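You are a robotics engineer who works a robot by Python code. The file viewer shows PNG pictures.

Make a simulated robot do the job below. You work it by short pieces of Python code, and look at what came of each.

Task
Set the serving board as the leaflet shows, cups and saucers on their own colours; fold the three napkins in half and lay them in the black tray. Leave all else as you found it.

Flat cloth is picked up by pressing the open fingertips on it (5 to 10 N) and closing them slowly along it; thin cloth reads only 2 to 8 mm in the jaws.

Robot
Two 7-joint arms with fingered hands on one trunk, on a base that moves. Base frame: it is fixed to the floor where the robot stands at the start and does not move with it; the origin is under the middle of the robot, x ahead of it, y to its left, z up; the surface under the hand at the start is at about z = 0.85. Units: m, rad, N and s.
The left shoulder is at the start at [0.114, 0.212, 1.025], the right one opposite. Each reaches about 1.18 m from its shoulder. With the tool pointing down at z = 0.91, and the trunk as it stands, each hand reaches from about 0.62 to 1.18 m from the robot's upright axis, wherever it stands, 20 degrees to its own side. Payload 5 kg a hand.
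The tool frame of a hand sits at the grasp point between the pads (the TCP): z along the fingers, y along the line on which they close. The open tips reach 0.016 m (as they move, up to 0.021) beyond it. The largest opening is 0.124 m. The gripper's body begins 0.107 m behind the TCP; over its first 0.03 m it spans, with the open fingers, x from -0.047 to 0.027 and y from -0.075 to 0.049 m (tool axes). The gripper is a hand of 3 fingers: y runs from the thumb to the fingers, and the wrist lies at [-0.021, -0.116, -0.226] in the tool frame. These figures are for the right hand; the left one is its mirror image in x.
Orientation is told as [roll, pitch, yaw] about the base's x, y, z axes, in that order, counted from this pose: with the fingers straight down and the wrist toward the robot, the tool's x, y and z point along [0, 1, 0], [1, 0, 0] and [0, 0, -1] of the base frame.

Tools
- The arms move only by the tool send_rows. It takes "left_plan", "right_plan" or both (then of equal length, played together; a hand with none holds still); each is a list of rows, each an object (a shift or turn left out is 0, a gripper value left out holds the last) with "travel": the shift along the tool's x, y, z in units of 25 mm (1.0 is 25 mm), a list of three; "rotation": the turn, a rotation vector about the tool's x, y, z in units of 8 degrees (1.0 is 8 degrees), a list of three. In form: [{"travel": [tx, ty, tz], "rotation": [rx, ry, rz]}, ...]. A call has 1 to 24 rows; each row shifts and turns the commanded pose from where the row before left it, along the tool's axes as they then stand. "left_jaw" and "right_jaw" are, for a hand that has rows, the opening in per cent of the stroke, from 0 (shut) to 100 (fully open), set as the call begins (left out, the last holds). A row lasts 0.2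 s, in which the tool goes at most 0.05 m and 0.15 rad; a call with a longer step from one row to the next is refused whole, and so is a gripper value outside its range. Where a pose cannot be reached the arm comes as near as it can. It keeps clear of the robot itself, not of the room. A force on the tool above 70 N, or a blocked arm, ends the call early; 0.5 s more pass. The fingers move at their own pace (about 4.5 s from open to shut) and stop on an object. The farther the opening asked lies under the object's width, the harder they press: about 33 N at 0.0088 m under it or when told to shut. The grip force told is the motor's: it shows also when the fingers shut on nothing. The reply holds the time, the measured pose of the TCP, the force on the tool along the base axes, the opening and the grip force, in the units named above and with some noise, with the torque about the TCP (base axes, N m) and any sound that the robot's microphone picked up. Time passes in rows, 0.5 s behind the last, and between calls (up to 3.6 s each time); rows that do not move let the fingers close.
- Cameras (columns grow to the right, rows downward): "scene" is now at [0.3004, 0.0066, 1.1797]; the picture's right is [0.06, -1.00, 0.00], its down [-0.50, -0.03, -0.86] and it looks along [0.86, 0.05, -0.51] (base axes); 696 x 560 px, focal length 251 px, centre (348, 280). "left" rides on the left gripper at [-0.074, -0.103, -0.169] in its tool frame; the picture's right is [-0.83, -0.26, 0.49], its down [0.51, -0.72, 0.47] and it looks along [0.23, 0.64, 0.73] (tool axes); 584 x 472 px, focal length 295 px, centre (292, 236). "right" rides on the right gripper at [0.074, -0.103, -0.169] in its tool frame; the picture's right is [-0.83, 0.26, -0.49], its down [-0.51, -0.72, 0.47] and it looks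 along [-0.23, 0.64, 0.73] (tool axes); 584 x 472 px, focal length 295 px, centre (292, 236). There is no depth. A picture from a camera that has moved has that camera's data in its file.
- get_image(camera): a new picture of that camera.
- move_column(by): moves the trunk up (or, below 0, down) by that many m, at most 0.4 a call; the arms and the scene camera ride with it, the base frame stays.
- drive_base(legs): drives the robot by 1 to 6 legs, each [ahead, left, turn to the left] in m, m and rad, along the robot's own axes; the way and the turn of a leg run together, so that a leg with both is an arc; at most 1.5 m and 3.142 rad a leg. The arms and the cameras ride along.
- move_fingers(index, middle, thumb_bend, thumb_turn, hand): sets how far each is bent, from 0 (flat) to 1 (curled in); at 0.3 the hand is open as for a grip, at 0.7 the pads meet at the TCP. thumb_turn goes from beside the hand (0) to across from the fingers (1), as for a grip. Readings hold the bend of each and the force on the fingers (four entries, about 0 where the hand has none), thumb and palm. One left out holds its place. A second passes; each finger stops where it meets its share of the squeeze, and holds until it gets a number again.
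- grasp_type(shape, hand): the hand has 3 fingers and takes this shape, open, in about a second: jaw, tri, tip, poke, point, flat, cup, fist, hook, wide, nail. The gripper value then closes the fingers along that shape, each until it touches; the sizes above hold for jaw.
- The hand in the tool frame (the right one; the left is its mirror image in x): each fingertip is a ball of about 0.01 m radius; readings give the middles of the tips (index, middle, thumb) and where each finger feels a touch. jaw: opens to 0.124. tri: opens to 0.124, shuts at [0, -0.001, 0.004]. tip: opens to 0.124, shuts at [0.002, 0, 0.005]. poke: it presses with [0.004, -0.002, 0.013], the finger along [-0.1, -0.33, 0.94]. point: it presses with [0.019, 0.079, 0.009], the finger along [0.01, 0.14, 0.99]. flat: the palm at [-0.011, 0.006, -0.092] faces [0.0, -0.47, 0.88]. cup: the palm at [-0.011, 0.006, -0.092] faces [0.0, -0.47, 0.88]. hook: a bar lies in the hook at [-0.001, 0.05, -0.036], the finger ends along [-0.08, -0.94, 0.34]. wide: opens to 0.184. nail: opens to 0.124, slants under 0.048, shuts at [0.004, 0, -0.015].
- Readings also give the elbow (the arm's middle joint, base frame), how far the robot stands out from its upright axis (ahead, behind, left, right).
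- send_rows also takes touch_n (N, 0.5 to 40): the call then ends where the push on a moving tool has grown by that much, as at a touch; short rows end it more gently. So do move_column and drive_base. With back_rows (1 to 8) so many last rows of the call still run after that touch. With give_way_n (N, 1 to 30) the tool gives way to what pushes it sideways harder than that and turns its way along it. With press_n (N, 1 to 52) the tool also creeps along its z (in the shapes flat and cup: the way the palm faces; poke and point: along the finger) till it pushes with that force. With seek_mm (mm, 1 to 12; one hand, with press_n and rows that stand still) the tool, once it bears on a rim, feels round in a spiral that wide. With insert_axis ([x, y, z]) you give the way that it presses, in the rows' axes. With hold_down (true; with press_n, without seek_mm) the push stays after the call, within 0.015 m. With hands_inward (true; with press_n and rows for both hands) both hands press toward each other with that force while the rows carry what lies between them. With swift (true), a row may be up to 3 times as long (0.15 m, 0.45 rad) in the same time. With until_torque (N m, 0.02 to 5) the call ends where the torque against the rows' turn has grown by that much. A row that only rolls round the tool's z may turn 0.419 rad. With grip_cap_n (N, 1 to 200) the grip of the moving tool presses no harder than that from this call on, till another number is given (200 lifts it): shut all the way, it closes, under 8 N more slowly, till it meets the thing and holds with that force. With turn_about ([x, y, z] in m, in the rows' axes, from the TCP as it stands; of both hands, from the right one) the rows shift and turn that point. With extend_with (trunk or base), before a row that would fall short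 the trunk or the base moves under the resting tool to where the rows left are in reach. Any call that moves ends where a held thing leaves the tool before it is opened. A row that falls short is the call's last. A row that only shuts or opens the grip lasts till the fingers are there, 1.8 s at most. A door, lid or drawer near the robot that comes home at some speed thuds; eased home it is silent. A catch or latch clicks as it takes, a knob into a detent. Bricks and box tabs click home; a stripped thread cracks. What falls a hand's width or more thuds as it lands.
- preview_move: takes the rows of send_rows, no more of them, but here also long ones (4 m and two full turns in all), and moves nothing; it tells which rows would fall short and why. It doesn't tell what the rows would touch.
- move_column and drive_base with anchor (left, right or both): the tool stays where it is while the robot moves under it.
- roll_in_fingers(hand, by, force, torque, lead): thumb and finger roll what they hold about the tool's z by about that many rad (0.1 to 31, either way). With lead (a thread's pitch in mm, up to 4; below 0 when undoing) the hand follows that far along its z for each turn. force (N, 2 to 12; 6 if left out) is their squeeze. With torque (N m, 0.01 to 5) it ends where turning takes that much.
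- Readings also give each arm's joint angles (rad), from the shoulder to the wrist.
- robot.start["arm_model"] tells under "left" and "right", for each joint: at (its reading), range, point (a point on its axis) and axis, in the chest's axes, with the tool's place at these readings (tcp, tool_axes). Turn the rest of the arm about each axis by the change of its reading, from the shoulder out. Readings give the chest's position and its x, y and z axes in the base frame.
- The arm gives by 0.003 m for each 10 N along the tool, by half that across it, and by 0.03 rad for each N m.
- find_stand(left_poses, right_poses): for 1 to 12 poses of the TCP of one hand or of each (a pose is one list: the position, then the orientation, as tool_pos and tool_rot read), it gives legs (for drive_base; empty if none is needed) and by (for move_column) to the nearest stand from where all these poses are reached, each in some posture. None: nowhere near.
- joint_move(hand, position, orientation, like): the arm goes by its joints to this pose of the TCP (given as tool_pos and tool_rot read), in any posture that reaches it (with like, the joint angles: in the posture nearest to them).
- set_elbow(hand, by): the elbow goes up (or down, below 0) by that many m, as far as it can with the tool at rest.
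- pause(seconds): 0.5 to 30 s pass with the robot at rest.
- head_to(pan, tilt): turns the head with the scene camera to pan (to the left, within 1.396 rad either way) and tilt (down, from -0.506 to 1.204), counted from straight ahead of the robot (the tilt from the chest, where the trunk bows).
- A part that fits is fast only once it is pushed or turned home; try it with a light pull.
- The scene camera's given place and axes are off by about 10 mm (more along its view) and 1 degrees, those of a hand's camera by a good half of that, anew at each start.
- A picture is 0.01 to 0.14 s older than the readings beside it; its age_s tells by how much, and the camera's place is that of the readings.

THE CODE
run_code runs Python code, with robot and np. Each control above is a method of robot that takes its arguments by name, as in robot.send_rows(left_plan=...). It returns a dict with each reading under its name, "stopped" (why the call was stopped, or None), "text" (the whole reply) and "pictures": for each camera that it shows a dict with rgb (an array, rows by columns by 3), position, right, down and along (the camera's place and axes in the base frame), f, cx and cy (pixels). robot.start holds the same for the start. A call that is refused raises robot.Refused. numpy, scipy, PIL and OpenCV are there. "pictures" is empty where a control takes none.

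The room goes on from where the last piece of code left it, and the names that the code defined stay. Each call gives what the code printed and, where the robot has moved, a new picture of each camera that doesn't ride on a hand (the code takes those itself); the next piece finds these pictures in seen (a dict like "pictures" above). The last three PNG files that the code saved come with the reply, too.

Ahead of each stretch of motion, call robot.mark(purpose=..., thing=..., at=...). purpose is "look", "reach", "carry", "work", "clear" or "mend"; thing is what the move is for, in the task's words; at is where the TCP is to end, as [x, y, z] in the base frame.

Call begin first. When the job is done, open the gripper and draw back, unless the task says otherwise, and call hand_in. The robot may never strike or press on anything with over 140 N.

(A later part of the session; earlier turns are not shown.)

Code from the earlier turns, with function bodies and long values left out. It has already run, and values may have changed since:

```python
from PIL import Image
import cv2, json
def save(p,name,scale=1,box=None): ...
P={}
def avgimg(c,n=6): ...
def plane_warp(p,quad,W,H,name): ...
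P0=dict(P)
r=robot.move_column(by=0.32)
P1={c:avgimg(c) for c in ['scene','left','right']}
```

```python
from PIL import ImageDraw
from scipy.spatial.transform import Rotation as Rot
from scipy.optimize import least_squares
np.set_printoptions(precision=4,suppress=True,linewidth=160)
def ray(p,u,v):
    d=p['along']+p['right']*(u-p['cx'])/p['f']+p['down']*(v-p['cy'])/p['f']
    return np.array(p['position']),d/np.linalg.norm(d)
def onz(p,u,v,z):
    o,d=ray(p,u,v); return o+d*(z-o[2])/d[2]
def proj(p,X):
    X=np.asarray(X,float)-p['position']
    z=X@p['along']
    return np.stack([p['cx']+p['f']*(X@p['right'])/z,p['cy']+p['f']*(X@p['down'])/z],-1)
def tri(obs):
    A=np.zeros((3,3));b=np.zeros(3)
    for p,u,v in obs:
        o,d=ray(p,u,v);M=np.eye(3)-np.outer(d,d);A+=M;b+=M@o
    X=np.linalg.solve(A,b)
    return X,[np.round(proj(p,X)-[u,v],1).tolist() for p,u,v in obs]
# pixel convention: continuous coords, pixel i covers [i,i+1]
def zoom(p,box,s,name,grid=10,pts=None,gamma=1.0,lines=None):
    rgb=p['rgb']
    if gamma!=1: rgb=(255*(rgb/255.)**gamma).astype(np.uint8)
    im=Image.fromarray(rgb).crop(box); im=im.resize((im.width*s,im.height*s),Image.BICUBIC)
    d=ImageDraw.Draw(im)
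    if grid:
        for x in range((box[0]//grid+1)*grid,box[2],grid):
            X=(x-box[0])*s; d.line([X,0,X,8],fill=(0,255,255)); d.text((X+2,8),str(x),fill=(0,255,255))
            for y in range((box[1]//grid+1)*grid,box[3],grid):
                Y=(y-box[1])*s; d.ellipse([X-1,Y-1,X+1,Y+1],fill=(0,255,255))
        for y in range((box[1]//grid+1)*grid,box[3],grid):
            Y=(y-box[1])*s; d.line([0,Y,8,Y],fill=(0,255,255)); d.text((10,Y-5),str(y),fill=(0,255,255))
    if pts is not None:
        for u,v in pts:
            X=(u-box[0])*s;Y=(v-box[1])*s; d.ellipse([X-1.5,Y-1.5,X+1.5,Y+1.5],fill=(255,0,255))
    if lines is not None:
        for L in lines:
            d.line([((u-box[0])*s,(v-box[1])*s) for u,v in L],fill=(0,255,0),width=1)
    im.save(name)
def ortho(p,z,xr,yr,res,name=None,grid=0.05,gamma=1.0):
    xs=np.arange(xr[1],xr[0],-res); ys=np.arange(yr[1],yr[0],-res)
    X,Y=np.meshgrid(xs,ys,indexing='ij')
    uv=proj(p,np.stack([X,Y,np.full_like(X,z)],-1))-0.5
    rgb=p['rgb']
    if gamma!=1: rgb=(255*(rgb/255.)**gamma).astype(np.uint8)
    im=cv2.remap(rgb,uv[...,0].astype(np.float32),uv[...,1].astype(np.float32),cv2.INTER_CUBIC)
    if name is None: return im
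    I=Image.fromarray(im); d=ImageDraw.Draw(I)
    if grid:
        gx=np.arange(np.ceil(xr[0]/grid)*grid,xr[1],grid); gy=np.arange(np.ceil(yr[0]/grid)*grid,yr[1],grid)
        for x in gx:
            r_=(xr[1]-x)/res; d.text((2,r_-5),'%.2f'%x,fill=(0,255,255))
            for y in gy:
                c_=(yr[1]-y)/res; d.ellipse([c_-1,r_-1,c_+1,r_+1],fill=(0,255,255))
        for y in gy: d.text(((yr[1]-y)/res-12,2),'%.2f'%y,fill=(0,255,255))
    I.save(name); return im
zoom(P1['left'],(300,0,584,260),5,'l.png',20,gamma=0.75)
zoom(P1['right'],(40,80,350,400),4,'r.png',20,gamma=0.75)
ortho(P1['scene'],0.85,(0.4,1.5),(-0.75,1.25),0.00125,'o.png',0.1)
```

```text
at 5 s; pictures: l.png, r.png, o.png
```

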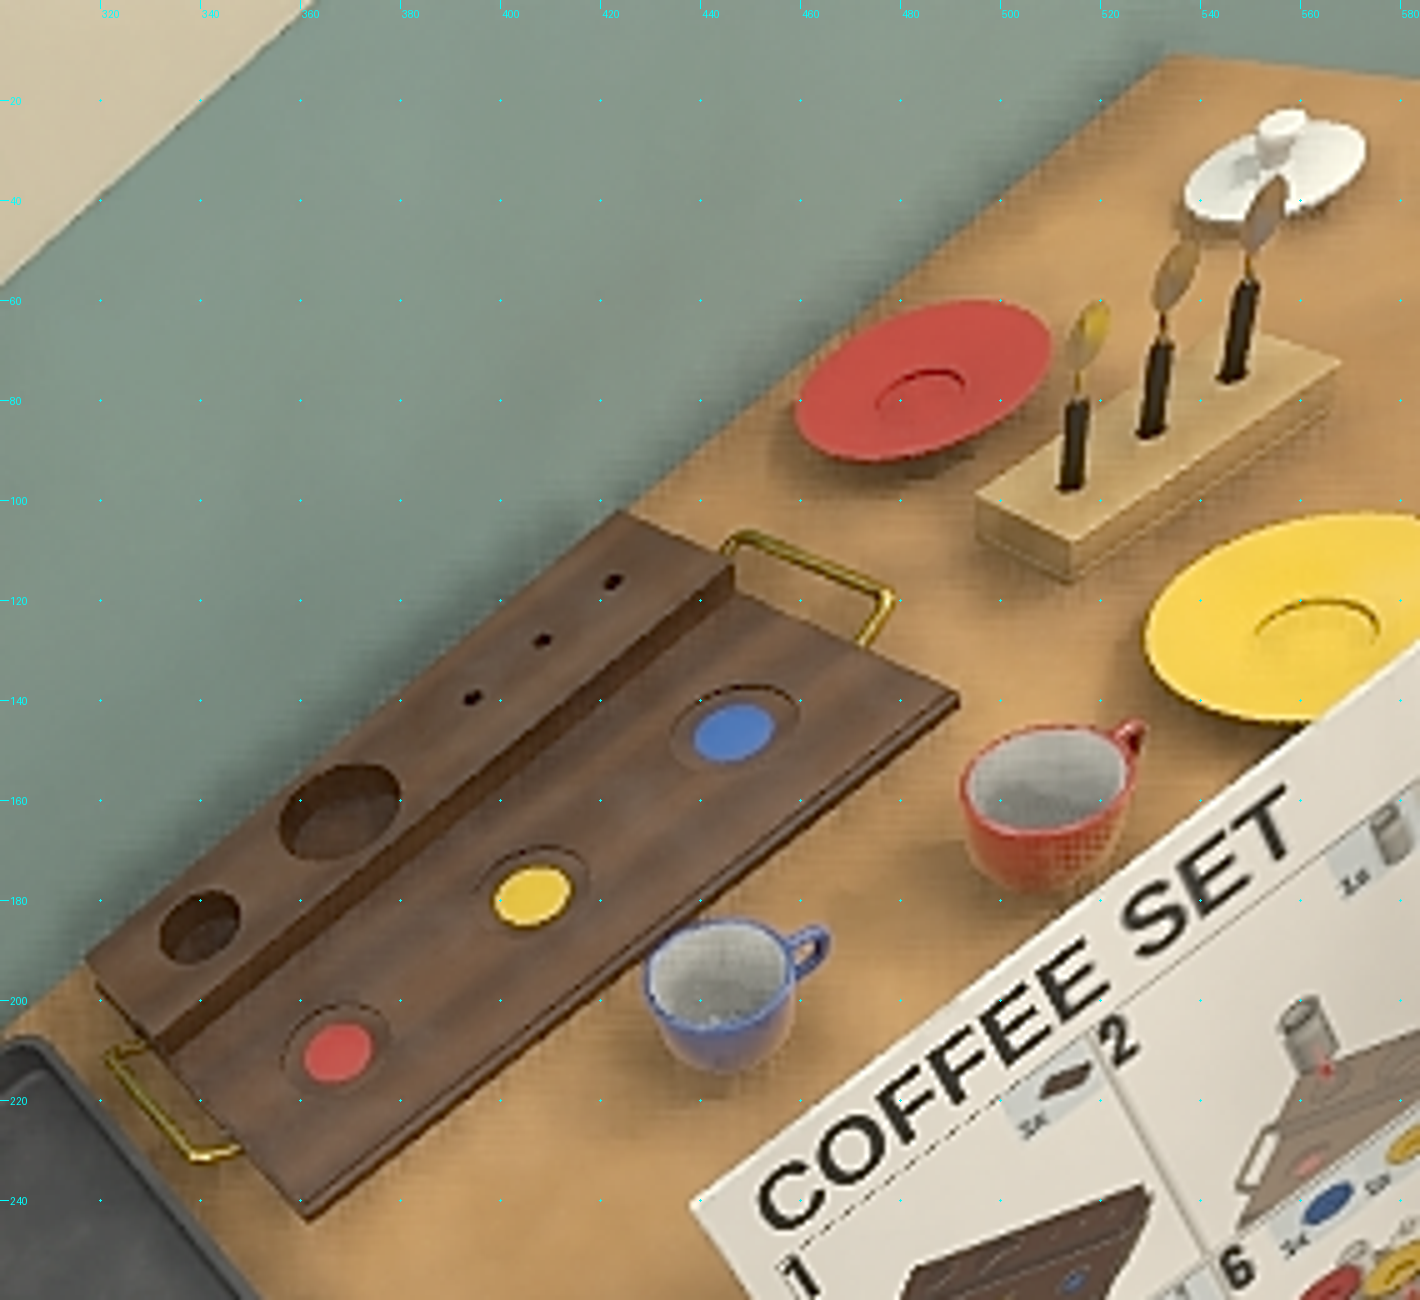

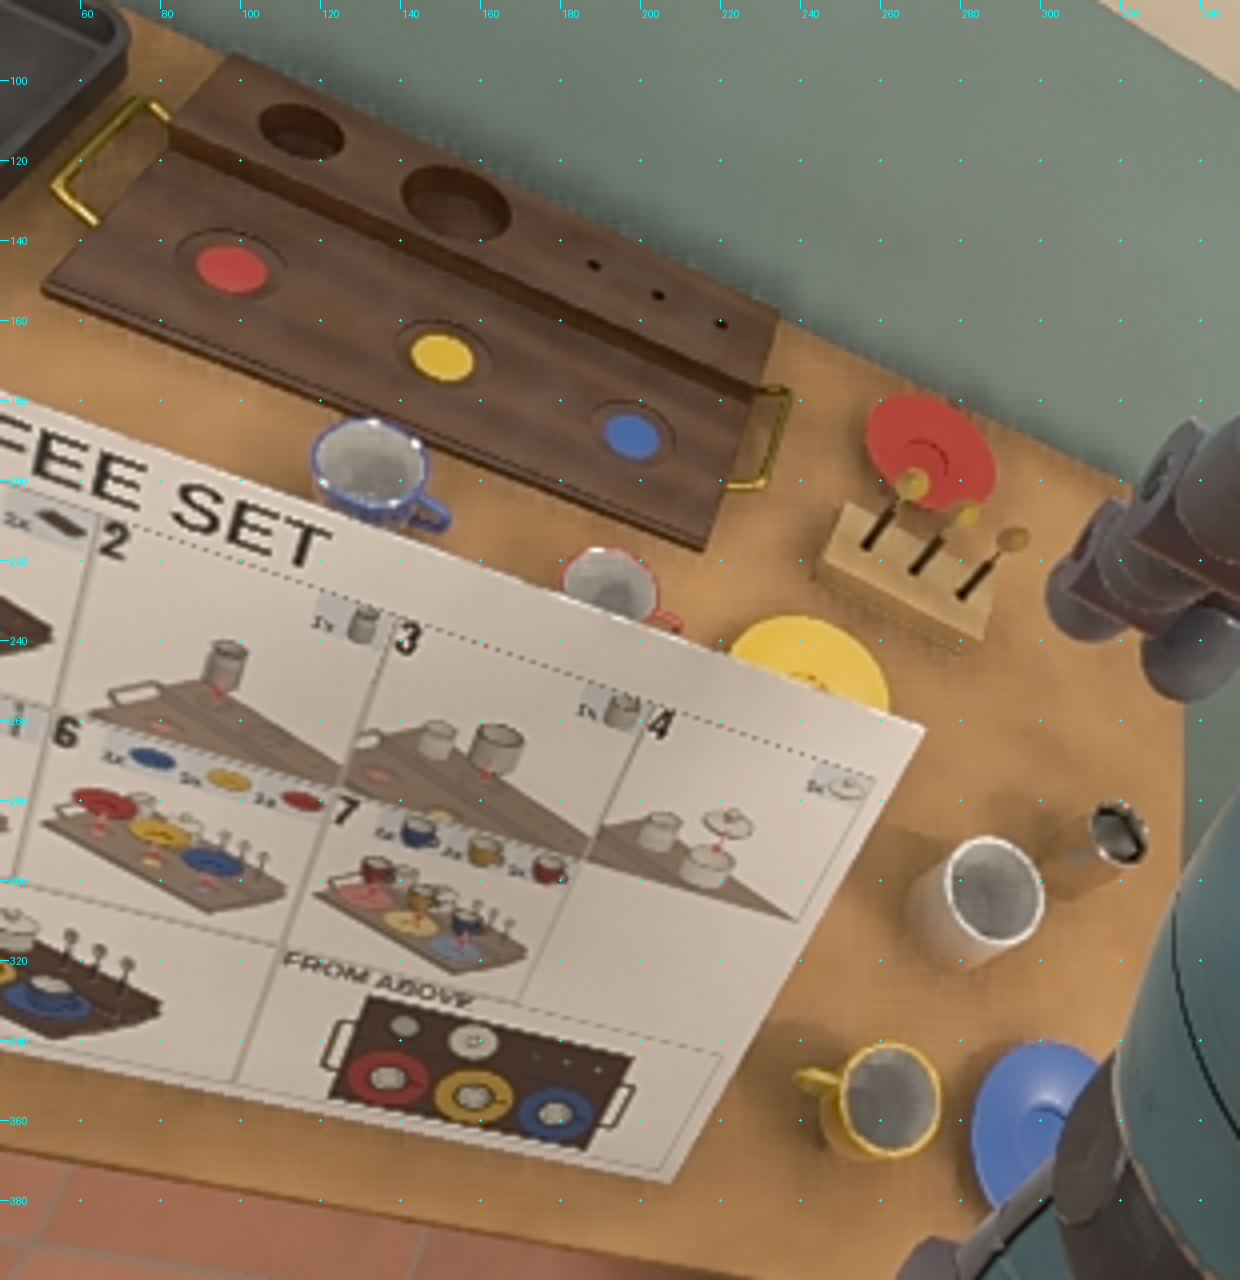

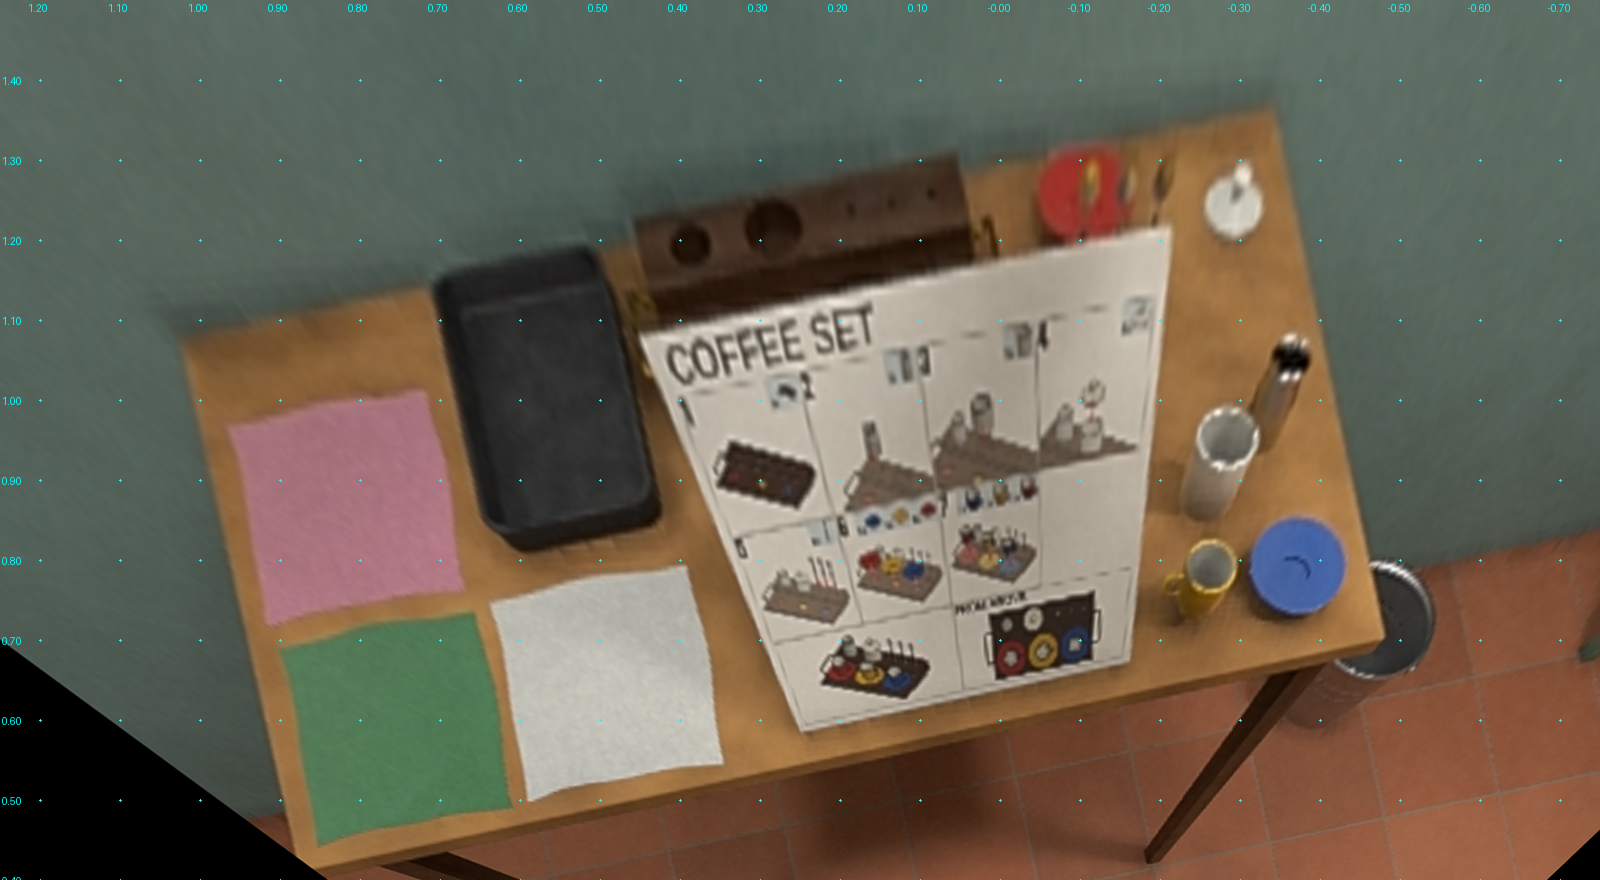

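```python
L1,R1,S1=P1['left'],P1['right'],P1['scene'];L0,R0,S0=P0['left'],P0['right'],P0['scene']
l=lambda x,y:(L1,300+x/5,y/5)
r_=lambda x,y:(R1,40+x/4,80+y/4)
s_=lambda x,y:(S1,250+x/5,265+y/5)
l0=lambda x,y:(L0,x/2,y/2)
r0=lambda x,y:(R0,x/2,y/2)
s0=lambda x,y:(S0,190+x/4,165+y/4)
OB={
'red':[l(338,1052),r_(232,269),l0(635,240)],
'yel':[l(533,896),r_(442,357),l0(743,146)],
'blu':[l(733,732),r_(632,437)],
'jugwell':[l(200,927),r_(301,131),s_(172,134),l0(569,188)],
'bowlwell':[l(340,812),r_(456,202),s_(280,127),l0(643,121)],
'h1':[l(473,697),r_(594,265),s_(381,119),l0(717,54)],
'h2':[l(542,640),r_(658,295),s_(431,115),l0(755,20)],
'h3':[l(613,581),r_(721,324),s_(481,112)],
'leafTL':[l(690,1205),s_(69,201),s0(50,62)],
'leafTR':[r_(926,730),s_(779,145),r0(829,245)],
'leafBR':[r_(670,1182),s_(814,631),r0(548,683),s0(1041,678)],
'leafBL':[(L1,1053/2,740/2),s_(113,727),l0(1125,639),s0(109,778)],
'tabFR':[l(1168,55),s_(878,73)],
'spoon1':[l(1070,488),r_(867,548)],
'spoon2':[l(1151,434),r_(915,573)],
'spoon3':[l(1232,379),r_(962,598)],
'lidknob':[l(1282,124),s_(859,112)],
'redsauc':[l(924,381),r_(931,453)],
'bowltop':[r_(994,889),s_(913,329)],
'jugtop':[r_(1119,833),s_(980,252)],
'ycup':[r_(891,1099),s_(936,487)],
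'bcup':[l(719,976),r_(370,463)],
'rcup':[l(1046,781),r_(610,587)],
}
for k,o in OB.items(): print(k,*tri(o))
```

```text
red [1.0191 0.3149 0.8534] [[1.1, 1.0], [0.2, -3.0], [1.7, 1.1]]
yel [1.0449 0.1879 0.8518] [[1.0, 0.8], [0.2, -2.9], [2.1, 1.3]]
blu [1.0788 0.0565 0.8382] [[1.2, 1.7], [0.9, -1.6]]
jugwell [1.1147 0.345  0.8946] [[0.1, 1.1], [-3.8, -5.1], [3.2, 2.1], [-1.9, -1.7]]
bowlwell [1.1343 0.2485 0.894 ] [[-0.2, 1.0], [-3.8, -4.8], [3.2, 2.0], [-1.1, -2.0]]
h1 [1.155  0.1558 0.8933] [[0.1, 0.9], [-3.8, -4.9], [3.4, 2.0], [-1.1, -2.1]]
h2 [1.1642 0.1094 0.8933] [[0.1, 0.8], [-3.8, -4.9], [3.4, 2.0], [-0.9, -2.3]]
h3 [1.1667 0.0625 0.9005] [[1.0, -0.2], [-4.2, -5.3], [3.3, 1.4]]
leafTL [0.7177 0.2723 1.1168] [[-2.1, -1.3], [1.2, 1.8], [-2.0, -2.3]]
leafTR [ 0.7719 -0.1371  1.1334] [[-6.0, -3.8], [6.1, 2.3], [0.4, -9.5]]
leafBR [ 0.6233 -0.1564  0.9002] [[-7.6, -4.3], [3.6, 4.4], [-2.7, -7.8], [9.6, -3.4]]
leafBL [0.5717 0.2421 0.8624] [[-0.6, -1.3], [0.1, 2.2], [-0.9, -7.1], [-3.5, 0.3]]
tabFR [ 1.2762 -0.3126  0.9014] [[-0.0, 0.4], [0.1, -0.1]]
spoon1 [ 1.0962 -0.1334  0.8454] [[1.1, 1.6], [0.7, -1.4]]
spoon2 [ 1.0997 -0.1761  0.8449] [[1.0, 1.5], [0.7, -1.3]]
spoon3 [ 1.1047 -0.2198  0.8426] [[1.0, 1.6], [0.7, -1.3]]
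lidknob [ 1.1529 -0.2662  0.9295] [[0.0, -0.1], [-0.0, 0.1]]
redsauc [ 1.2257 -0.1477  0.8426] [[0.7, 1.1], [0.5, -0.9]]
bowltop [ 0.7947 -0.2393  0.9942] [[-6.8, -2.4], [5.0, -1.0]]
jugtop [ 0.849  -0.2918  1.0181] [[-7.2, -2.0], [5.1, -1.6]]
ycup [ 0.6751 -0.2258  0.9827] [[-6.9, -2.7], [5.2, -0.7]]
bcup [0.9162 0.1602 0.8897] [[1.4, 2.0], [1.2, -1.9]]
rcup [0.9241 0.0076 0.8852] [[1.3, 1.8], [0.9, -1.6]]
at 5 s; pictures: none, as the robot has not moved
```

```python
VIEWS={}
def addview(name,p,cam): p['name']=name; p['cam']=cam; VIEWS[name]=p
for n,p,c in [('L0',L0,'left'),('R0',R0,'right'),('S0',S0,'scene'),('L1',L1,'left'),('R1',R1,'right'),('S1',S1,'scene')]: addview(n,p,c)
CAL={c:np.zeros(6) for c in ['left','right','scene']}
def corr(p,cal=None,extra=None):
    cal=CAL[p['cam']] if cal is None else cal
    if extra is None: extra=p.get('extra',np.zeros(6))
    Rm=np.stack([p['right'],p['down'],p['along']],1)
    U,_,Vt=np.linalg.svd(Rm);Rm=U@Vt
    R2=Rot.from_rotvec(extra[3:]).as_matrix()@Rm@Rot.from_rotvec(cal[3:]).as_matrix()
    q=dict(p); q['position']=np.array(p['position'])+Rm@cal[:3]+extra[:3]; q['right'],q['down'],q['along']=R2.T
    return q
def planeimg(p,O,U,V,W,H,res):
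    a,b=np.meshgrid((np.arange(W)+.5)*res,(np.arange(H)+.5)*res)
    X=O+a[...,None]*U+b[...,None]*V
    uv=proj(p,X)
    ok=(uv[...,0]>1)&(uv[...,0]<p['rgb'].shape[1]-1)&(uv[...,1]>1)&(uv[...,1]<p['rgb'].shape[0]-1)&(((X-p['position'])@p['along'])>0)
    im=cv2.remap(p['rgb'],(uv[...,0]-.5).astype(np.float32),(uv[...,1]-.5).astype(np.float32),cv2.INTER_CUBIC)
    return im,ok
from scipy.sparse import lil_matrix
def BA(OB,free_extra=(),zgroups={},fixed={},sig=0.5,verbose=True,sig_extra=(0.002,0.003)):
    keys=list(OB); cams=['left','right','scene']; fe=list(free_extra); zg=list(zgroups)
    X0=np.array([tri([(corr(p),u,v) for p,u,v in OB[k]])[0] if len(OB[k])>1 else onz(corr(OB[k][0][0]),*OB[k][0][1:],0.85) for k in keys])
    idx={k:i for i,k in enumerate(keys)}
    byv={}
    for i,k in enumerate(keys):
        for p,u,v in OB[k]: byv.setdefault(p['name'],[]).append((i,u,v))
    byv={n:np.array(a) for n,a in byv.items()}
    n0=18+6*len(fe)+len(zg)
    x0=np.concatenate([CAL[c] for c in cams]+[VIEWS[n].get('extra',np.zeros(6)) for n in fe]+[[np.mean([X0[idx[k],2] for k in zgroups[g]]) for g in zg]]+[X0.ravel()])
    ps={'left':[.004]*3+[.007]*3,'right':[.004]*3+[.007]*3,'scene':[.007,.007,.012]+[.012]*3}
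    def f(x,sp=False):
        X=x[n0:].reshape(-1,3);res=[];dep=[]
        for n,a in byv.items():
            p=VIEWS[n];ci=cams.index(p['cam']);ex=x[18+6*fe.index(n):24+6*fe.index(n)] if n in fe else None
            q=corr(p,x[6*ci:6*ci+6],ex)
            e=((proj(q,X[a[:,0].astype(int)])-a[:,1:])/sig).ravel()
            res.append(np.sign(e)*np.sqrt(2*(np.sqrt(1+e*e)-1)))
            if sp:
                for i in a[:,0].astype(int):
                    d=list(range(6*ci,6*ci+6))+(list(range(18+6*fe.index(n),24+6*fe.index(n))) if n in fe else [])+[n0+3*i+j for j in range(3)]
                    dep+= [d,d]
        for ci,c in enumerate(cams):
            res.append(x[6*ci:6*ci+6]/ps[c]); dep+=[[6*ci+j] for j in range(6)]
        for j,n in enumerate(fe):
            se=VIEWS[n].get('sig_extra',sig_extra)
            res.append(x[18+6*j:24+6*j]/np.array([se[0]]*3+[se[1]]*3)); dep+=[[18+6*j+m] for m in range(6)]
        for j,g in enumerate(zg):
            ii=[idx[k] for k in zgroups[g]]
            res.append((X[ii,2]-x[18+6*len(fe)+j])/0.0007); dep+=[[18+6*len(fe)+j,n0+3*i+2] for i in ii]
        for k,(Xf,s) in fixed.items():
            res.append((X[idx[k]]-Xf)/s); dep+=[[n0+3*idx[k]+j] for j in range(3)]
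        res=np.concatenate(res)
        if sp:
            S=lil_matrix((len(res),len(x)),dtype=int)
            for i,d in enumerate(dep): S[i,d]=1
            return S
        return res
    from scipy.optimize._numdiff import approx_derivative,group_columns
    import scipy.sparse as sps, scipy.sparse.linalg as spl
    S=f(x0,True).tocsr(); g=group_columns(S); x=x0.copy(); lam=1e-4; c=np.sum(f(x)**2)
    for it in range(60):
        r=f(x);J=approx_derivative(f,x,method='2-point',abs_step=1e-7,sparsity=(S,g));H=(J.T@J).tocsc();gr=J.T@r
        while True:
            dx=-spl.spsolve(H+lam*sps.diags(H.diagonal()),gr);c2=np.sum(f(x+dx)**2)
            if c2<c or lam>1e5: break
            lam*=10
        if c2>=c: break
        x=x+dx;done=c-c2<1e-3;c=c2;lam=max(lam/10,1e-10)
        if done:break
    for ci,cm in enumerate(cams): CAL[cm]=x[6*ci:6*ci+6].copy()
    for j,n in enumerate(fe): VIEWS[n]['extra']=x[18+6*j:24+6*j].copy()
    X=x[n0:].reshape(-1,3)
    if verbose:
        print('cost',c,'n',len(r)-len(x))
        for cm in cams: print(cm,CAL[cm])
        for n in fe: print(n,VIEWS[n]['extra'])
        for j,g_ in enumerate(zg): print(g_,x[18+6*len(fe)+j])
    return {k:X[i] for i,k in enumerate(keys)}
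def show(PT,OB,keys=None):
    for k in (keys or PT):
        if not k.startswith('_'): print(k,PT[k],[(p['name'],np.round(proj(corr(p),PT[k])-[u,v],1).tolist()) for p,u,v in OB[k]])
PT=BA(OB); show(PT,OB)
```

```text
cost 34.27864012228848 n 57
left [-0.0013 -0.0012 -0.0068 -0.0062  0.0004  0.0019]
right [-0.0015 -0.0019  0.0086  0.0094 -0.009   0.0062]
scene [-0.0033  0.0053 -0.0248 -0.0057  0.0214  0.0078]
red [1.0136 0.3173 0.861 ] [('L1', [0.1, 0.0]), ('R1', [0.0, -0.0]), ('L0', [-0.1, 0.0])]
yel [1.0375 0.1917 0.8606] [('L1', [-0.1, 0.0]), ('R1', [-0.0, -0.1]), ('L0', [0.2, 0.0])]
blu [1.0639 0.0644 0.858 ] [('L1', [0.1, 0.2]), ('R1', [0.1, -0.2])]
jugwell [1.1221 0.3451 0.8869] [('L1', [0.0, 0.0]), ('R1', [0.0, 0.3]), ('S1', [0.2, 0.2]), ('L0', [-0.5, -0.1])]
bowlwell [1.1416 0.247  0.8862] [('L1', [-0.3, -0.0]), ('R1', [-0.1, 0.4]), ('S1', [0.0, 0.0]), ('L0', [-0.0, -0.1])]
h1 [1.1624 0.1525 0.8852] [('L1', [0.1, -0.0]), ('R1', [-0.0, 0.1]), ('S1', [0.0, -0.0]), ('L0', [-0.1, 0.0])]
h2 [1.1716 0.1054 0.8849] [('L1', [0.1, -0.1]), ('R1', [-0.0, 0.0]), ('S1', [-0.1, 0.0]), ('L0', [-0.1, 0.0])]
h3 [1.1823 0.0573 0.8833] [('L1', [-0.0, -0.0]), ('R1', [0.0, 0.1]), ('S1', [-0.1, -0.0])]
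leafTL [0.7125 0.2703 1.1154] [('L1', [0.1, -0.1]), ('S1', [-0.3, -0.1]), ('S0', [0.0, 0.1])]
leafTR [ 0.786  -0.1436  1.1186] [('R1', [-0.7, -0.3]), ('S1', [0.3, -0.4]), ('R0', [0.1, 0.2])]
leafBR [ 0.6391 -0.1715  0.8578] [('R1', [-0.2, -0.1]), ('S1', [-0.4, 0.3]), ('R0', [0.4, 0.0]), ('S0', [-0.1, 0.0])]
leafBL [0.5641 0.2409 0.8531] [('L1', [0.1, 0.1]), ('S1', [-0.7, -0.1]), ('L0', [-0.0, -0.1]), ('S0', [0.2, 0.1])]
tabFR [ 1.3375 -0.3688  0.8487] [('L1', [0.0, 0.1]), ('S1', [0.0, -0.1])]
spoon1 [ 1.0767 -0.118   0.869 ] [('L1', [0.1, 0.1]), ('R1', [0.1, -0.2])]
spoon2 [ 1.0789 -0.1586  0.8695] [('L1', [0.0, 0.1]), ('R1', [0.1, -0.1])]
spoon3 [ 1.0826 -0.1998  0.8684] [('L1', [0.1, 0.1]), ('R1', [0.1, -0.2])]
lidknob [ 1.1978 -0.3131  0.8842] [('L1', [-0.0, -0.0]), ('S1', [-0.0, 0.1])]
redsauc [ 1.201  -0.1312  0.8663] [('L1', [-0.1, -0.1]), ('R1', [-0.1, 0.2])]
bowltop [ 0.8438 -0.2724  0.9223] [('R1', [-0.1, -0.1]), ('S1', [0.2, -0.0])]
jugtop [ 0.9129 -0.3373  0.9402] [('R1', [-0.2, -0.1]), ('S1', [0.3, -0.1])]
ycup [ 0.7068 -0.2543  0.9132] [('R1', [-0.1, -0.0]), ('S1', [0.1, -0.0])]
bcup [0.9079 0.1642 0.9051] [('L1', [0.1, 0.1]), ('R1', [0.1, -0.1])]
rcup [0.9132 0.0159 0.904 ] [('L1', [-0.0, -0.0]), ('R1', [-0.0, 0.0])]
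at 5 s; pictures: none, as the robot has not moved
```

```python
def automatch(views,O,U,V,Wm,Hm,res,tag,half=20,search=10,blur=1.2,minc=0.85,nfeat=60,ref=0,mind=25,maskfn=None):
    W,H=int(Wm/res),int(Hm/res); ims=[]
    qs=[corr(p) for p in views]
    for q in qs:
        im,ok=planeimg(q,O,U,V,W,H,res)
        g=cv2.GaussianBlur(cv2.cvtColor(im,cv2.COLOR_RGB2GRAY).astype(np.float32),(0,0),blur)
        ims.append((g,ok))
    g0,ok0=ims[ref]; m=cv2.erode(ok0.astype(np.uint8),np.ones((2*half+1,)*2,np.uint8))
    b=half+search+1; m[:b]=0;m[-b:]=0;m[:,:b]=0;m[:,-b:]=0
    if maskfn is not None:
        a_,b_=np.meshgrid((np.arange(W)+.5)*res,(np.arange(H)+.5)*res); m&=maskfn(O+a_[...,None]*U+b_[...,None]*V).astype(np.uint8)
    fs=cv2.goodFeaturesToTrack(g0,nfeat,0.02,mind,mask=m,blockSize=half//2*2+1)
    out={}
    if fs is None: return out
    for n,(x,y) in enumerate(fs[:,0].astype(int)):
        T=g0[y-half:y+half+1,x-half:x+half+1]
        to3=lambda a,b:O+(a+.5)*res*U+(b+.5)*res*V
        o=[(views[ref],*proj(qs[ref],to3(x,y)))]
        for j,(g,ok) in enumerate(ims):
            if j==ref or not ok[y-half:y+half+1,x-half:x+half+1].all(): continue
            C=cv2.matchTemplate(g[y-half-search:y+half+search+1,x-half-search:x+half+search+1],T,cv2.TM_CCOEFF_NORMED)
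            iy,ix=np.unravel_index(C.argmax(),C.shape)
            if C.max()<minc or min(iy,ix)==0 or max(iy,ix)==2*search: continue
            c=C[iy-1:iy+2,ix-1:ix+2].astype(float)
            gx=(c[1,2]-c[1,0])/2;gy=(c[2,1]-c[0,1])/2;Hh=np.array([[c[1,2]+c[1,0]-2*c[1,1],(c[2,2]+c[0,0]-c[0,2]-c[2,0])/4],[0,c[2,1]+c[0,1]-2*c[1,1]]]);Hh[1,0]=Hh[0,1]
            ev=np.linalg.eigvalsh(-Hh)
            if ev[0]<0.12*ev[1]: continue
            d=-np.linalg.solve(Hh,[gx,gy])
            if abs(d).max()>1.2: continue
            o.append((views[j],*proj(qs[j],to3(x+ix-search+d[0],y+iy-search+d[1]))))
        if len(o)>1: out['_%s%d'%(tag,n)]=o
    return out
def unit(v): return np.asarray(v,float)/np.linalg.norm(v)
U=unit(PT['leafBR']-PT['leafBL']+PT['leafTR']-PT['leafTL']); V=PT['leafBL']-PT['leafTL']+PT['leafBR']-PT['leafTR']; V=unit(V-U*(V@U))
A1=automatch([S0,R0,R1,S1,L1,L0],PT['leafTL'],U,V,0.42,0.305,0.0007,'lf',half=22,search=8,blur=2.5,minc=0.9,mind=35)
ex,ey,ez=np.eye(3)
A2=automatch([S1,S0,L1,L0],np.array([1.1,1.05,0.85]),-ey,-ex,0.75,0.7,0.001,'tb',half=18,search=8,blur=2,minc=0.93)
A3=automatch([S0,S1,R1,R0,L0,L1],np.array([1.4,1.2,0.0]),-ey,-ex,2.4,1.3,0.003,'fl',half=24,search=10,blur=2,minc=0.8,nfeat=150)
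print(len(A1),len(A2),len(A3))
OB.update(A1);OB.update(A2)
PT=BA(OB)
def resid(k): return max(np.linalg.norm(proj(corr(p),PT[k])-[u,v]) for p,u,v in OB[k])
for k in A2: print(k,PT[k],len(OB[k]),round(resid(k),2))
print(np.round([resid(k) for k in A1],1))
for k,o in A3.items(): print(k,*tri([(corr(p),u,v) for p,u,v in o]),[p['name'] for p,_,_ in o])
```

```text
52 6 14
cost 58.24848827261511 n 331
left [-0.0021 -0.0012 -0.0098 -0.007   0.0014  0.0043]
right [-0.0015 -0.0017  0.0119  0.0087 -0.0132  0.0082]
scene [-0.0063  0.0057 -0.0259 -0.0059  0.0234  0.0129]
_tb7 [0.534  0.3486 0.8525] 4 0.27
_tb10 [0.7681 0.3862 0.8533] 4 0.22
_tb12 [0.7301 0.6199 0.8536] 2 0.2
_tb17 [0.8235 0.4186 0.8563] 4 0.49
_tb23 [0.7208 0.901  0.8531] 3 0.28
_tb28 [0.7577 0.668  0.8534] 2 0.24
[0.2 0.2 0.2 0.1 0.1 0.2 0.1 0.3 0.1 0.1 0.2 0.1 0.2 0.1 0.1 0.1 0.2 0.1 0.1 0.1 0.1 0.2 0.1 0.2 0.1 0.2 0.1 0.2 0.2 0.2 0.1 0.1 0.2 0.1 0.1 0.1 0.2 0.3 0.1
 0.1 0.1 0.1 0.  0.1 0.1 0.1 0.3 0.2 0.1 0.1 0.2 0.1]
_fl2 [ 0.7098 -0.4164  0.0289] [[0.4, -0.4], [0.7, 0.1], [-1.4, -0.3]] ['S0', 'S1', 'R0']
_fl6 [ 0.6132  0.5275 -0.0174] [[-0.1, 0.8], [0.1, -0.6]] ['S0', 'S1']
_fl8 [ 1.0978 -1.0491  0.0217] [[0.0, 0.0], [-0.0, -0.0]] ['S0', 'S1']
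_fl9 [ 0.7673 -1.0909 -0.0093] [[-0.0, -0.0], [0.0, 0.0]] ['S0', 'S1']
_fl10 [ 0.6225 -0.4318  0.002 ] [[-1.1, 0.0], [-1.2, 0.4], [-1.7, 0.4], [4.8, 0.1]] ['S0', 'S1', 'R1', 'R0']
_fl13 [ 0.8134  0.592  -0.0124] [[-0.1, 0.3], [0.1, -0.3]] ['S0', 'S1']
_fl14 [ 0.747  -0.7585 -0.007 ] [[0.0, 0.1], [-0.0, -0.0]] ['S0', 'S1']
_fl16 [0.726  0.8843 0.0048] [[0.1, -0.3], [-0.1, 0.2]] ['S0', 'S1']
_fl17 [ 0.9702 -0.3668 -0.0024] [[-0.1, -0.1], [0.0, 0.1]] ['S0', 'S1']
_fl20 [ 0.7862 -0.0953 -0.1463] [[0.0, 0.0], [-0.0, -0.0]] ['S0', 'S1']
_fl21 [0.5968 0.1791 0.0012] [[-0.3, -0.2], [-0.2, -0.1], [0.6, 0.5]] ['S0', 'S1', 'R0']
_fl22 [ 0.6017 -0.1696  0.0152] [[-0.4, -0.8], [-0.6, 0.4], [-0.1, 0.4], [1.2, 0.2]] ['S0', 'S1', 'R1', 'R0']
_fl28 [ 0.9958 -0.096  -0.415 ] [[-0.2, -0.2], [0.1, 0.2]] ['S0', 'S1']
_fl29 [ 0.905  -0.0931  0.0416] [[0.1, 0.1], [-0.1, -0.0]] ['S0', 'S1']
at 5 s; pictures: none, as the robot has not moved
```

```python
TH=np.arctan2(PT['blu'][0]-PT['red'][0],PT['red'][1]-PT['blu'][1]); print(np.degrees(TH))
TH=np.radians(11.3)
RT=Rot.from_euler('z',TH).as_matrix()   # table axes in base
def toT(X): return np.asarray(X)@RT
def toB(X): return np.asarray(X)@RT.T
def inT(p):
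    q=corr(p)
    for k in ['position','right','down','along']: q[k]=toT(q[k])
    return q
for k in PT:
    if not k.startswith('_'): print(k,toT(PT[k]))
ortho(inT(S1),0.852,(0.5,1.3),(-0.7,0.85),0.001,'o.png',0.05,gamma=0.8)
ortho(inT(S1),0.0,(0.0,2.0),(-2.2,1.3),0.0025,'f.png',0.2,gamma=0.8)
ortho(inT(L1),0.867,(0.7,1.3),(-0.65,0.55),0.0008,'ol.png',0.05,gamma=0.8)
```

```text
10.709140113561988
red [1.0529 0.1127 0.8634]
yel [ 1.0508 -0.0146  0.8634]
blu [ 1.0502 -0.1433  0.8624]
jugwell [1.1641 0.1186 0.8894]
bowlwell [1.1632 0.019  0.8889]
h1 [ 1.1645 -0.0771  0.888 ]
h2 [ 1.1639 -0.1248  0.8878]
h3 [ 1.1641 -0.1734  0.8872]
leafTL [0.7495 0.1258 1.117 ]
leafTR [ 0.7435 -0.2949  1.1152]
leafBR [ 0.5939 -0.2922  0.8549]
leafBL [0.5978 0.1269 0.8572]
tabFR [ 1.2333 -0.6216  0.8506]
spoon1 [ 1.0252 -0.3219  0.8752]
spoon2 [ 1.019  -0.3613  0.8762]
spoon3 [ 1.0141 -0.4014  0.8756]
lidknob [ 1.1075 -0.5394  0.8865]
redsauc [ 1.1428 -0.3586  0.8726]
bowltop [ 0.7749 -0.4312  0.9181]
jugtop [ 0.83   -0.5087  0.9356]
ycup [ 0.6445 -0.3869  0.908 ]
bcup [ 0.9193 -0.0162  0.9078]
rcup [ 0.8942 -0.1613  0.9082]
at 5 s; pictures: o.png, f.png, ol.png
```

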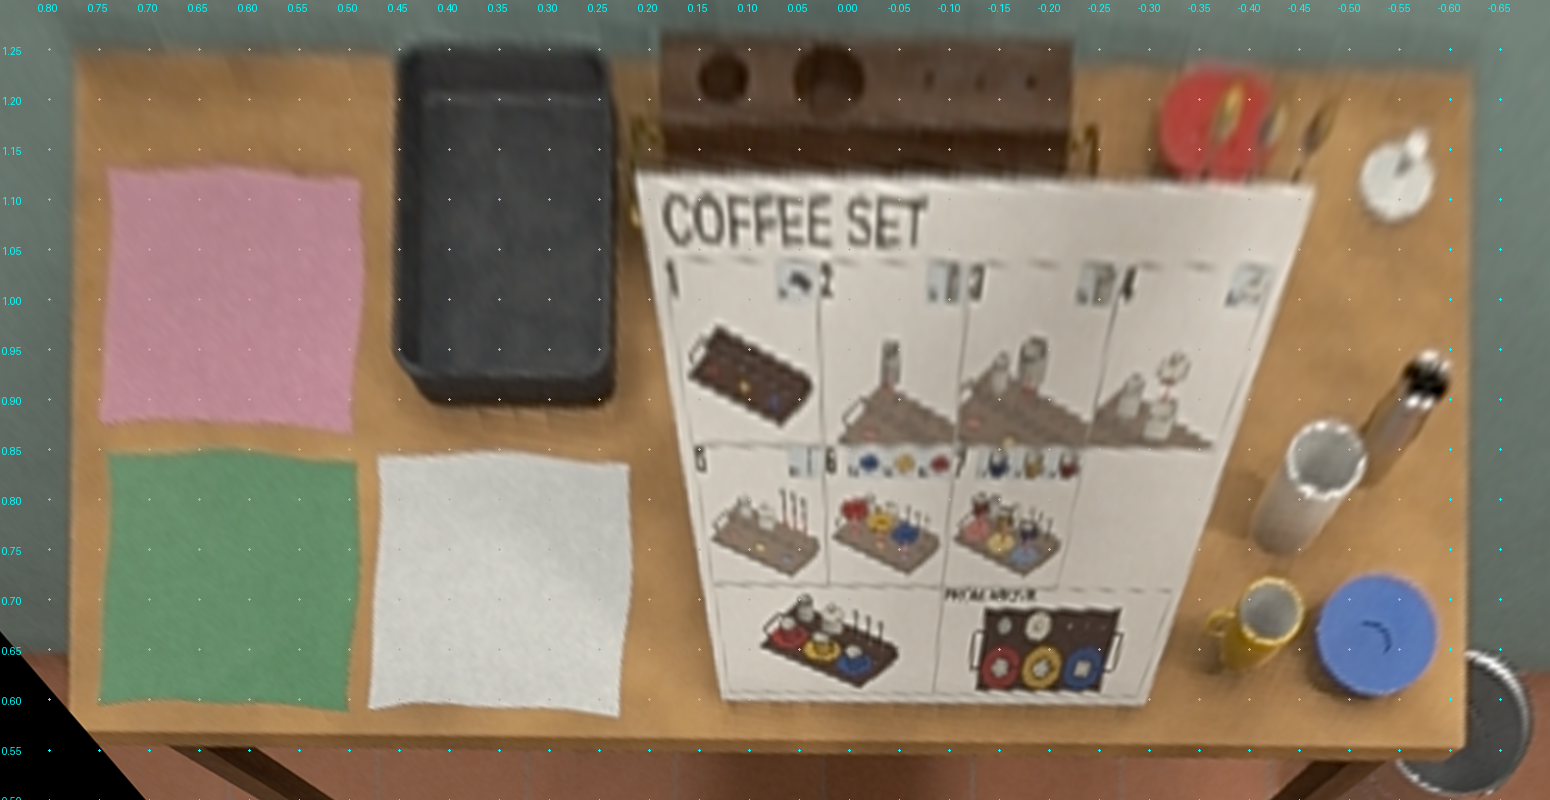

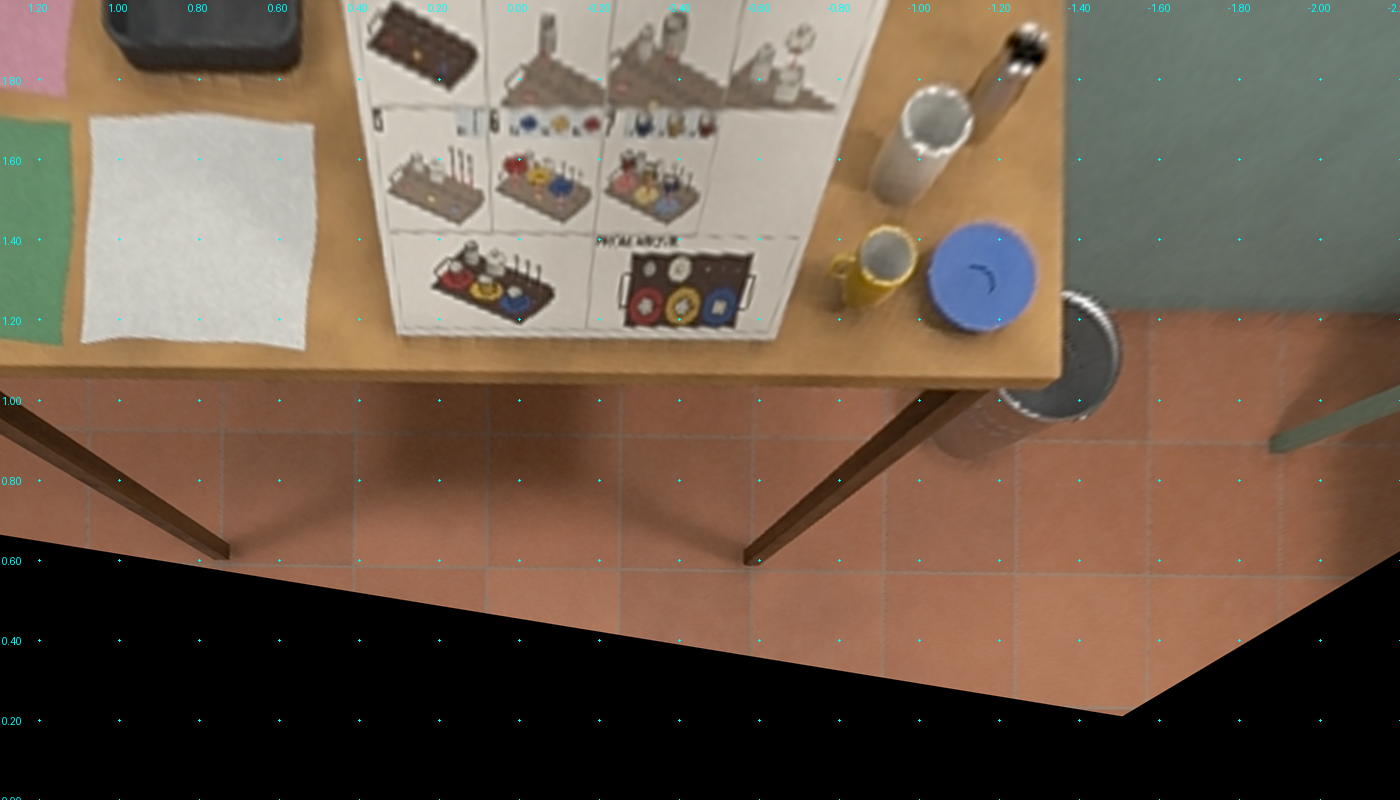

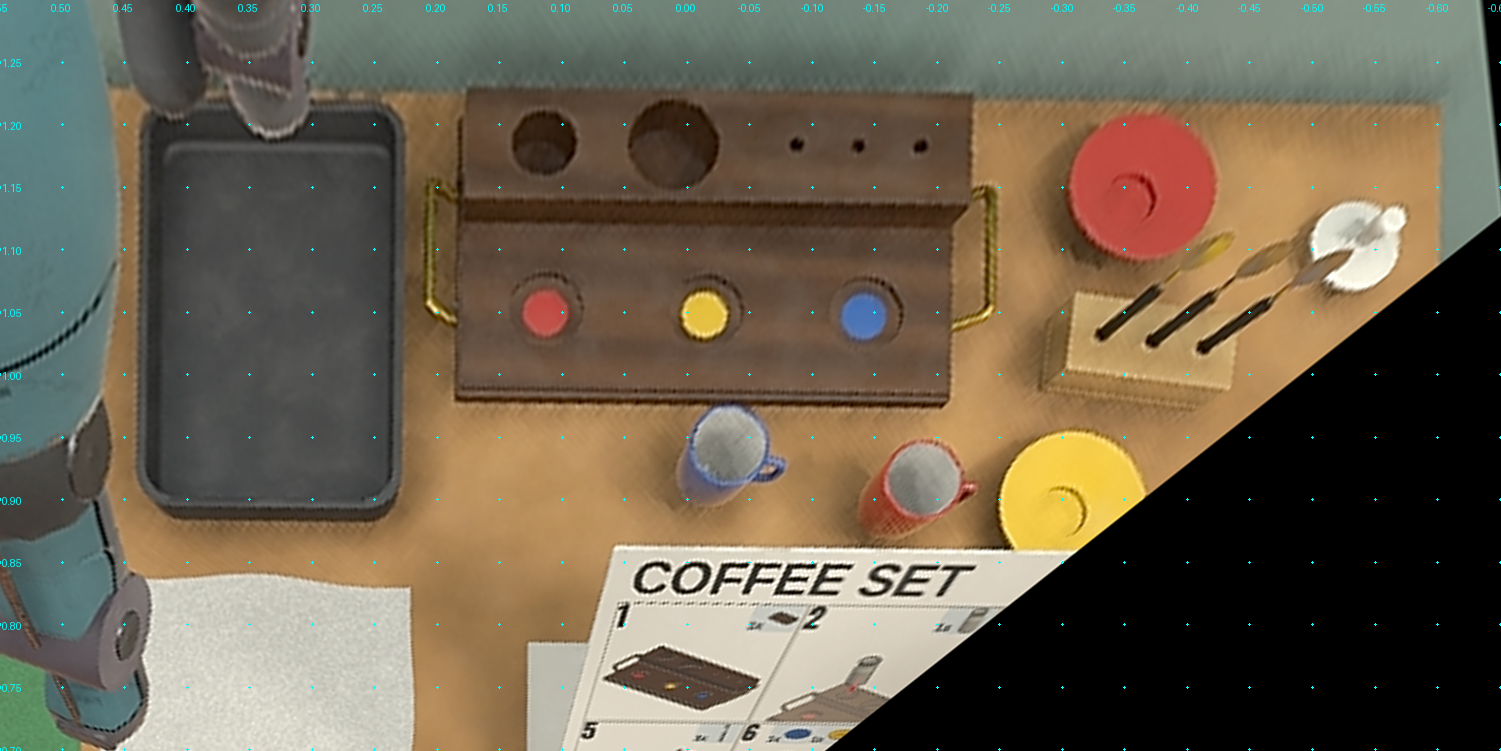

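```python
TH=np.radians(10.8); RT=Rot.from_euler('z',TH).as_matrix()
AM=robot.start['arm_model']
R00=np.array([[0,1,0],[1,0,0],[0,0,-1.]]).T
def rotm(rpy): return Rot.from_euler('xyz',rpy).as_matrix()@R00
def rpy_of(Rm): return Rot.from_matrix(Rm@R00.T).as_euler('xyz')
def fk(h,q,chest=None):
    m=AM[h];Rm=np.eye(3);t=np.zeros(3);pts=[];axs=[];Ts=[]
    for i in range(7):
        a=Rm@unit(m['axis'][i]);p=Rm@np.array(m['point'][i])+t
        pts.append(p);axs.append(a)
        Ri=Rot.from_rotvec(a*(q[i]-m['at'][i])).as_matrix()
        Rm=Ri@Rm;t=Ri@(t-p)+p;Ts.append((Rm,t))
    tcp=Rm@np.array(m['tcp'])+t;Rt=Rm@np.array(m['tool_axes']).T
    pts=np.array(pts);axs=np.array(axs)
    if chest is not None:
        cp,Rc=chest; pts=pts@Rc.T+cp;axs=axs@Rc.T;tcp=Rc@tcp+cp;Rt=Rc@Rt
    return pts,axs,tcp,Rt
def chest_of(r): return np.array(r['chest position']),np.array(r['chest axes']).T
ST=r
for h in ['left','right']:
    pts,axs,tcp,Rt=fk(h,r[h+'_joint angles'],chest_of(r)); print(h,pts,tcp,r[h+'_tool_pos'],rpy_of(Rt),r[h+'_elbow'])
    print((pts-tcp)@Rt)
    print(fk(h,np.zeros(7))[0:3])
im=Image.fromarray(S1['rgb']).resize((1392,1120),Image.BICUBIC);d=ImageDraw.Draw(im);q=corr(S1)
for h in ['left','right']:
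    pts,axs,tcp,Rt=fk(h,r[h+'_joint angles'],chest_of(r))
    tcp=np.array(r[h+'_tool_pos']);Rt=rotm(r[h+'_tool_rot'])
    for X,rad in [(pts[3],.07),(pts[4],.065),((pts[4]+pts[5])/2,.06),(pts[5],.05),(pts[6],.04)]+[(tcp+Rt@np.array(t),.01) for t in r[h+'_fingertips']]+[(VIEWS['L1' if h=='left' else 'R1']['position'],.02)]:
        u,v=proj(q,X)*2;s=2*q['f']*rad/((X-q['position'])@q['along'])
        d.ellipse([u-s,v-s,u+s,v+s],outline=(255,255,0))
im.save('a.png')
```

```text
left [[0.0299 0.1281 1.3513]
 [0.0299 0.2119 1.3513]
 [0.0835 0.3414 1.3201]
 [0.2364 0.6371 1.2693]
 [0.3391 0.5912 1.3621]
 [0.5077 0.4358 1.5559]
 [0.5408 0.4356 1.512 ]] [0.6235 0.4132 1.3305] [0.6231, 0.413, 1.3308] [-0.0043  0.0004 -0.0027] [0.2351, 0.6372, 1.2698]
[[-0.2868 -0.5928 -0.0194]
 [-0.203  -0.5931 -0.0197]
 [-0.0732 -0.5398  0.0109]
 [ 0.2231 -0.3877  0.0604]
 [ 0.1771 -0.2849 -0.0323]
 [ 0.0214 -0.1159 -0.2255]
 [ 0.0214 -0.0828 -0.1815]]
(array([[ 0.02  ,  0.1279,  0.    ],
       [ 0.02  ,  0.2117,  0.    ],
       [ 0.02  ,  0.2117, -0.1436],
       [ 0.0559,  0.2118, -0.4784],
       [ 0.02  ,  0.2118, -0.6197],
       [ 0.02  ,  0.2118, -0.92  ],
       [ 0.02  ,  0.2118, -0.975 ]]), array([[ 0.    , -1.    ,  0.    ],
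       [ 1.    ,  0.    ,  0.    ],
       [-0.    , -0.0001,  1.    ],
       [ 0.0001, -1.    , -0.0001],
       [-0.0001, -0.0001,  1.    ],
       [ 0.0002, -1.    , -0.0001],
       [-0.    , -0.0002,  1.    ]]), array([-0.0231,  0.1905, -1.1698]))
right [[ 0.0298 -0.1278  1.3513]
 [ 0.0298 -0.2115  1.3513]
 [ 0.136  -0.3081  1.3548]
 [ 0.4033 -0.511   1.3827]
 [ 0.4501 -0.3955  1.4584]
 [ 0.4793 -0.1305  1.5965]
 [ 0.5123 -0.1308  1.5526]] [ 0.595  -0.1101  1.3708] [0.5951, -0.1101, 1.3716] [-0.      0.0011 -0.0091] [0.402, -0.511, 1.3831]
[[-0.0228 -0.565   0.0201]
 [-0.1065 -0.5643  0.0201]
 [-0.2022 -0.4572  0.0165]
 [-0.4026 -0.1881 -0.0116]
 [-0.2867 -0.1425 -0.0874]
 [-0.0214 -0.1158 -0.2255]
 [-0.0214 -0.0827 -0.1816]]
(array([[ 0.02  , -0.128 ,  0.    ],
       [ 0.02  , -0.2117,  0.    ],
       [ 0.02  , -0.2117, -0.1435],
       [ 0.0558, -0.2118, -0.4784],
       [ 0.0199, -0.2117, -0.6197],
       [ 0.0199, -0.2117, -0.92  ],
       [ 0.0199, -0.2118, -0.975 ]]), array([[ 0.    , -1.    ,  0.    ],
       [-1.    ,  0.    , -0.    ],
       [-0.    , -0.0001, -1.    ],
       [ 0.0001, -1.    ,  0.0001],
       [ 0.0001, -0.0001, -1.    ],
       [ 0.0001, -1.    ,  0.0001],
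       [-0.    , -0.0001, -1.    ]]), array([-0.0233, -0.1904, -1.1698]))
at 5 s; pictures: a.png
```

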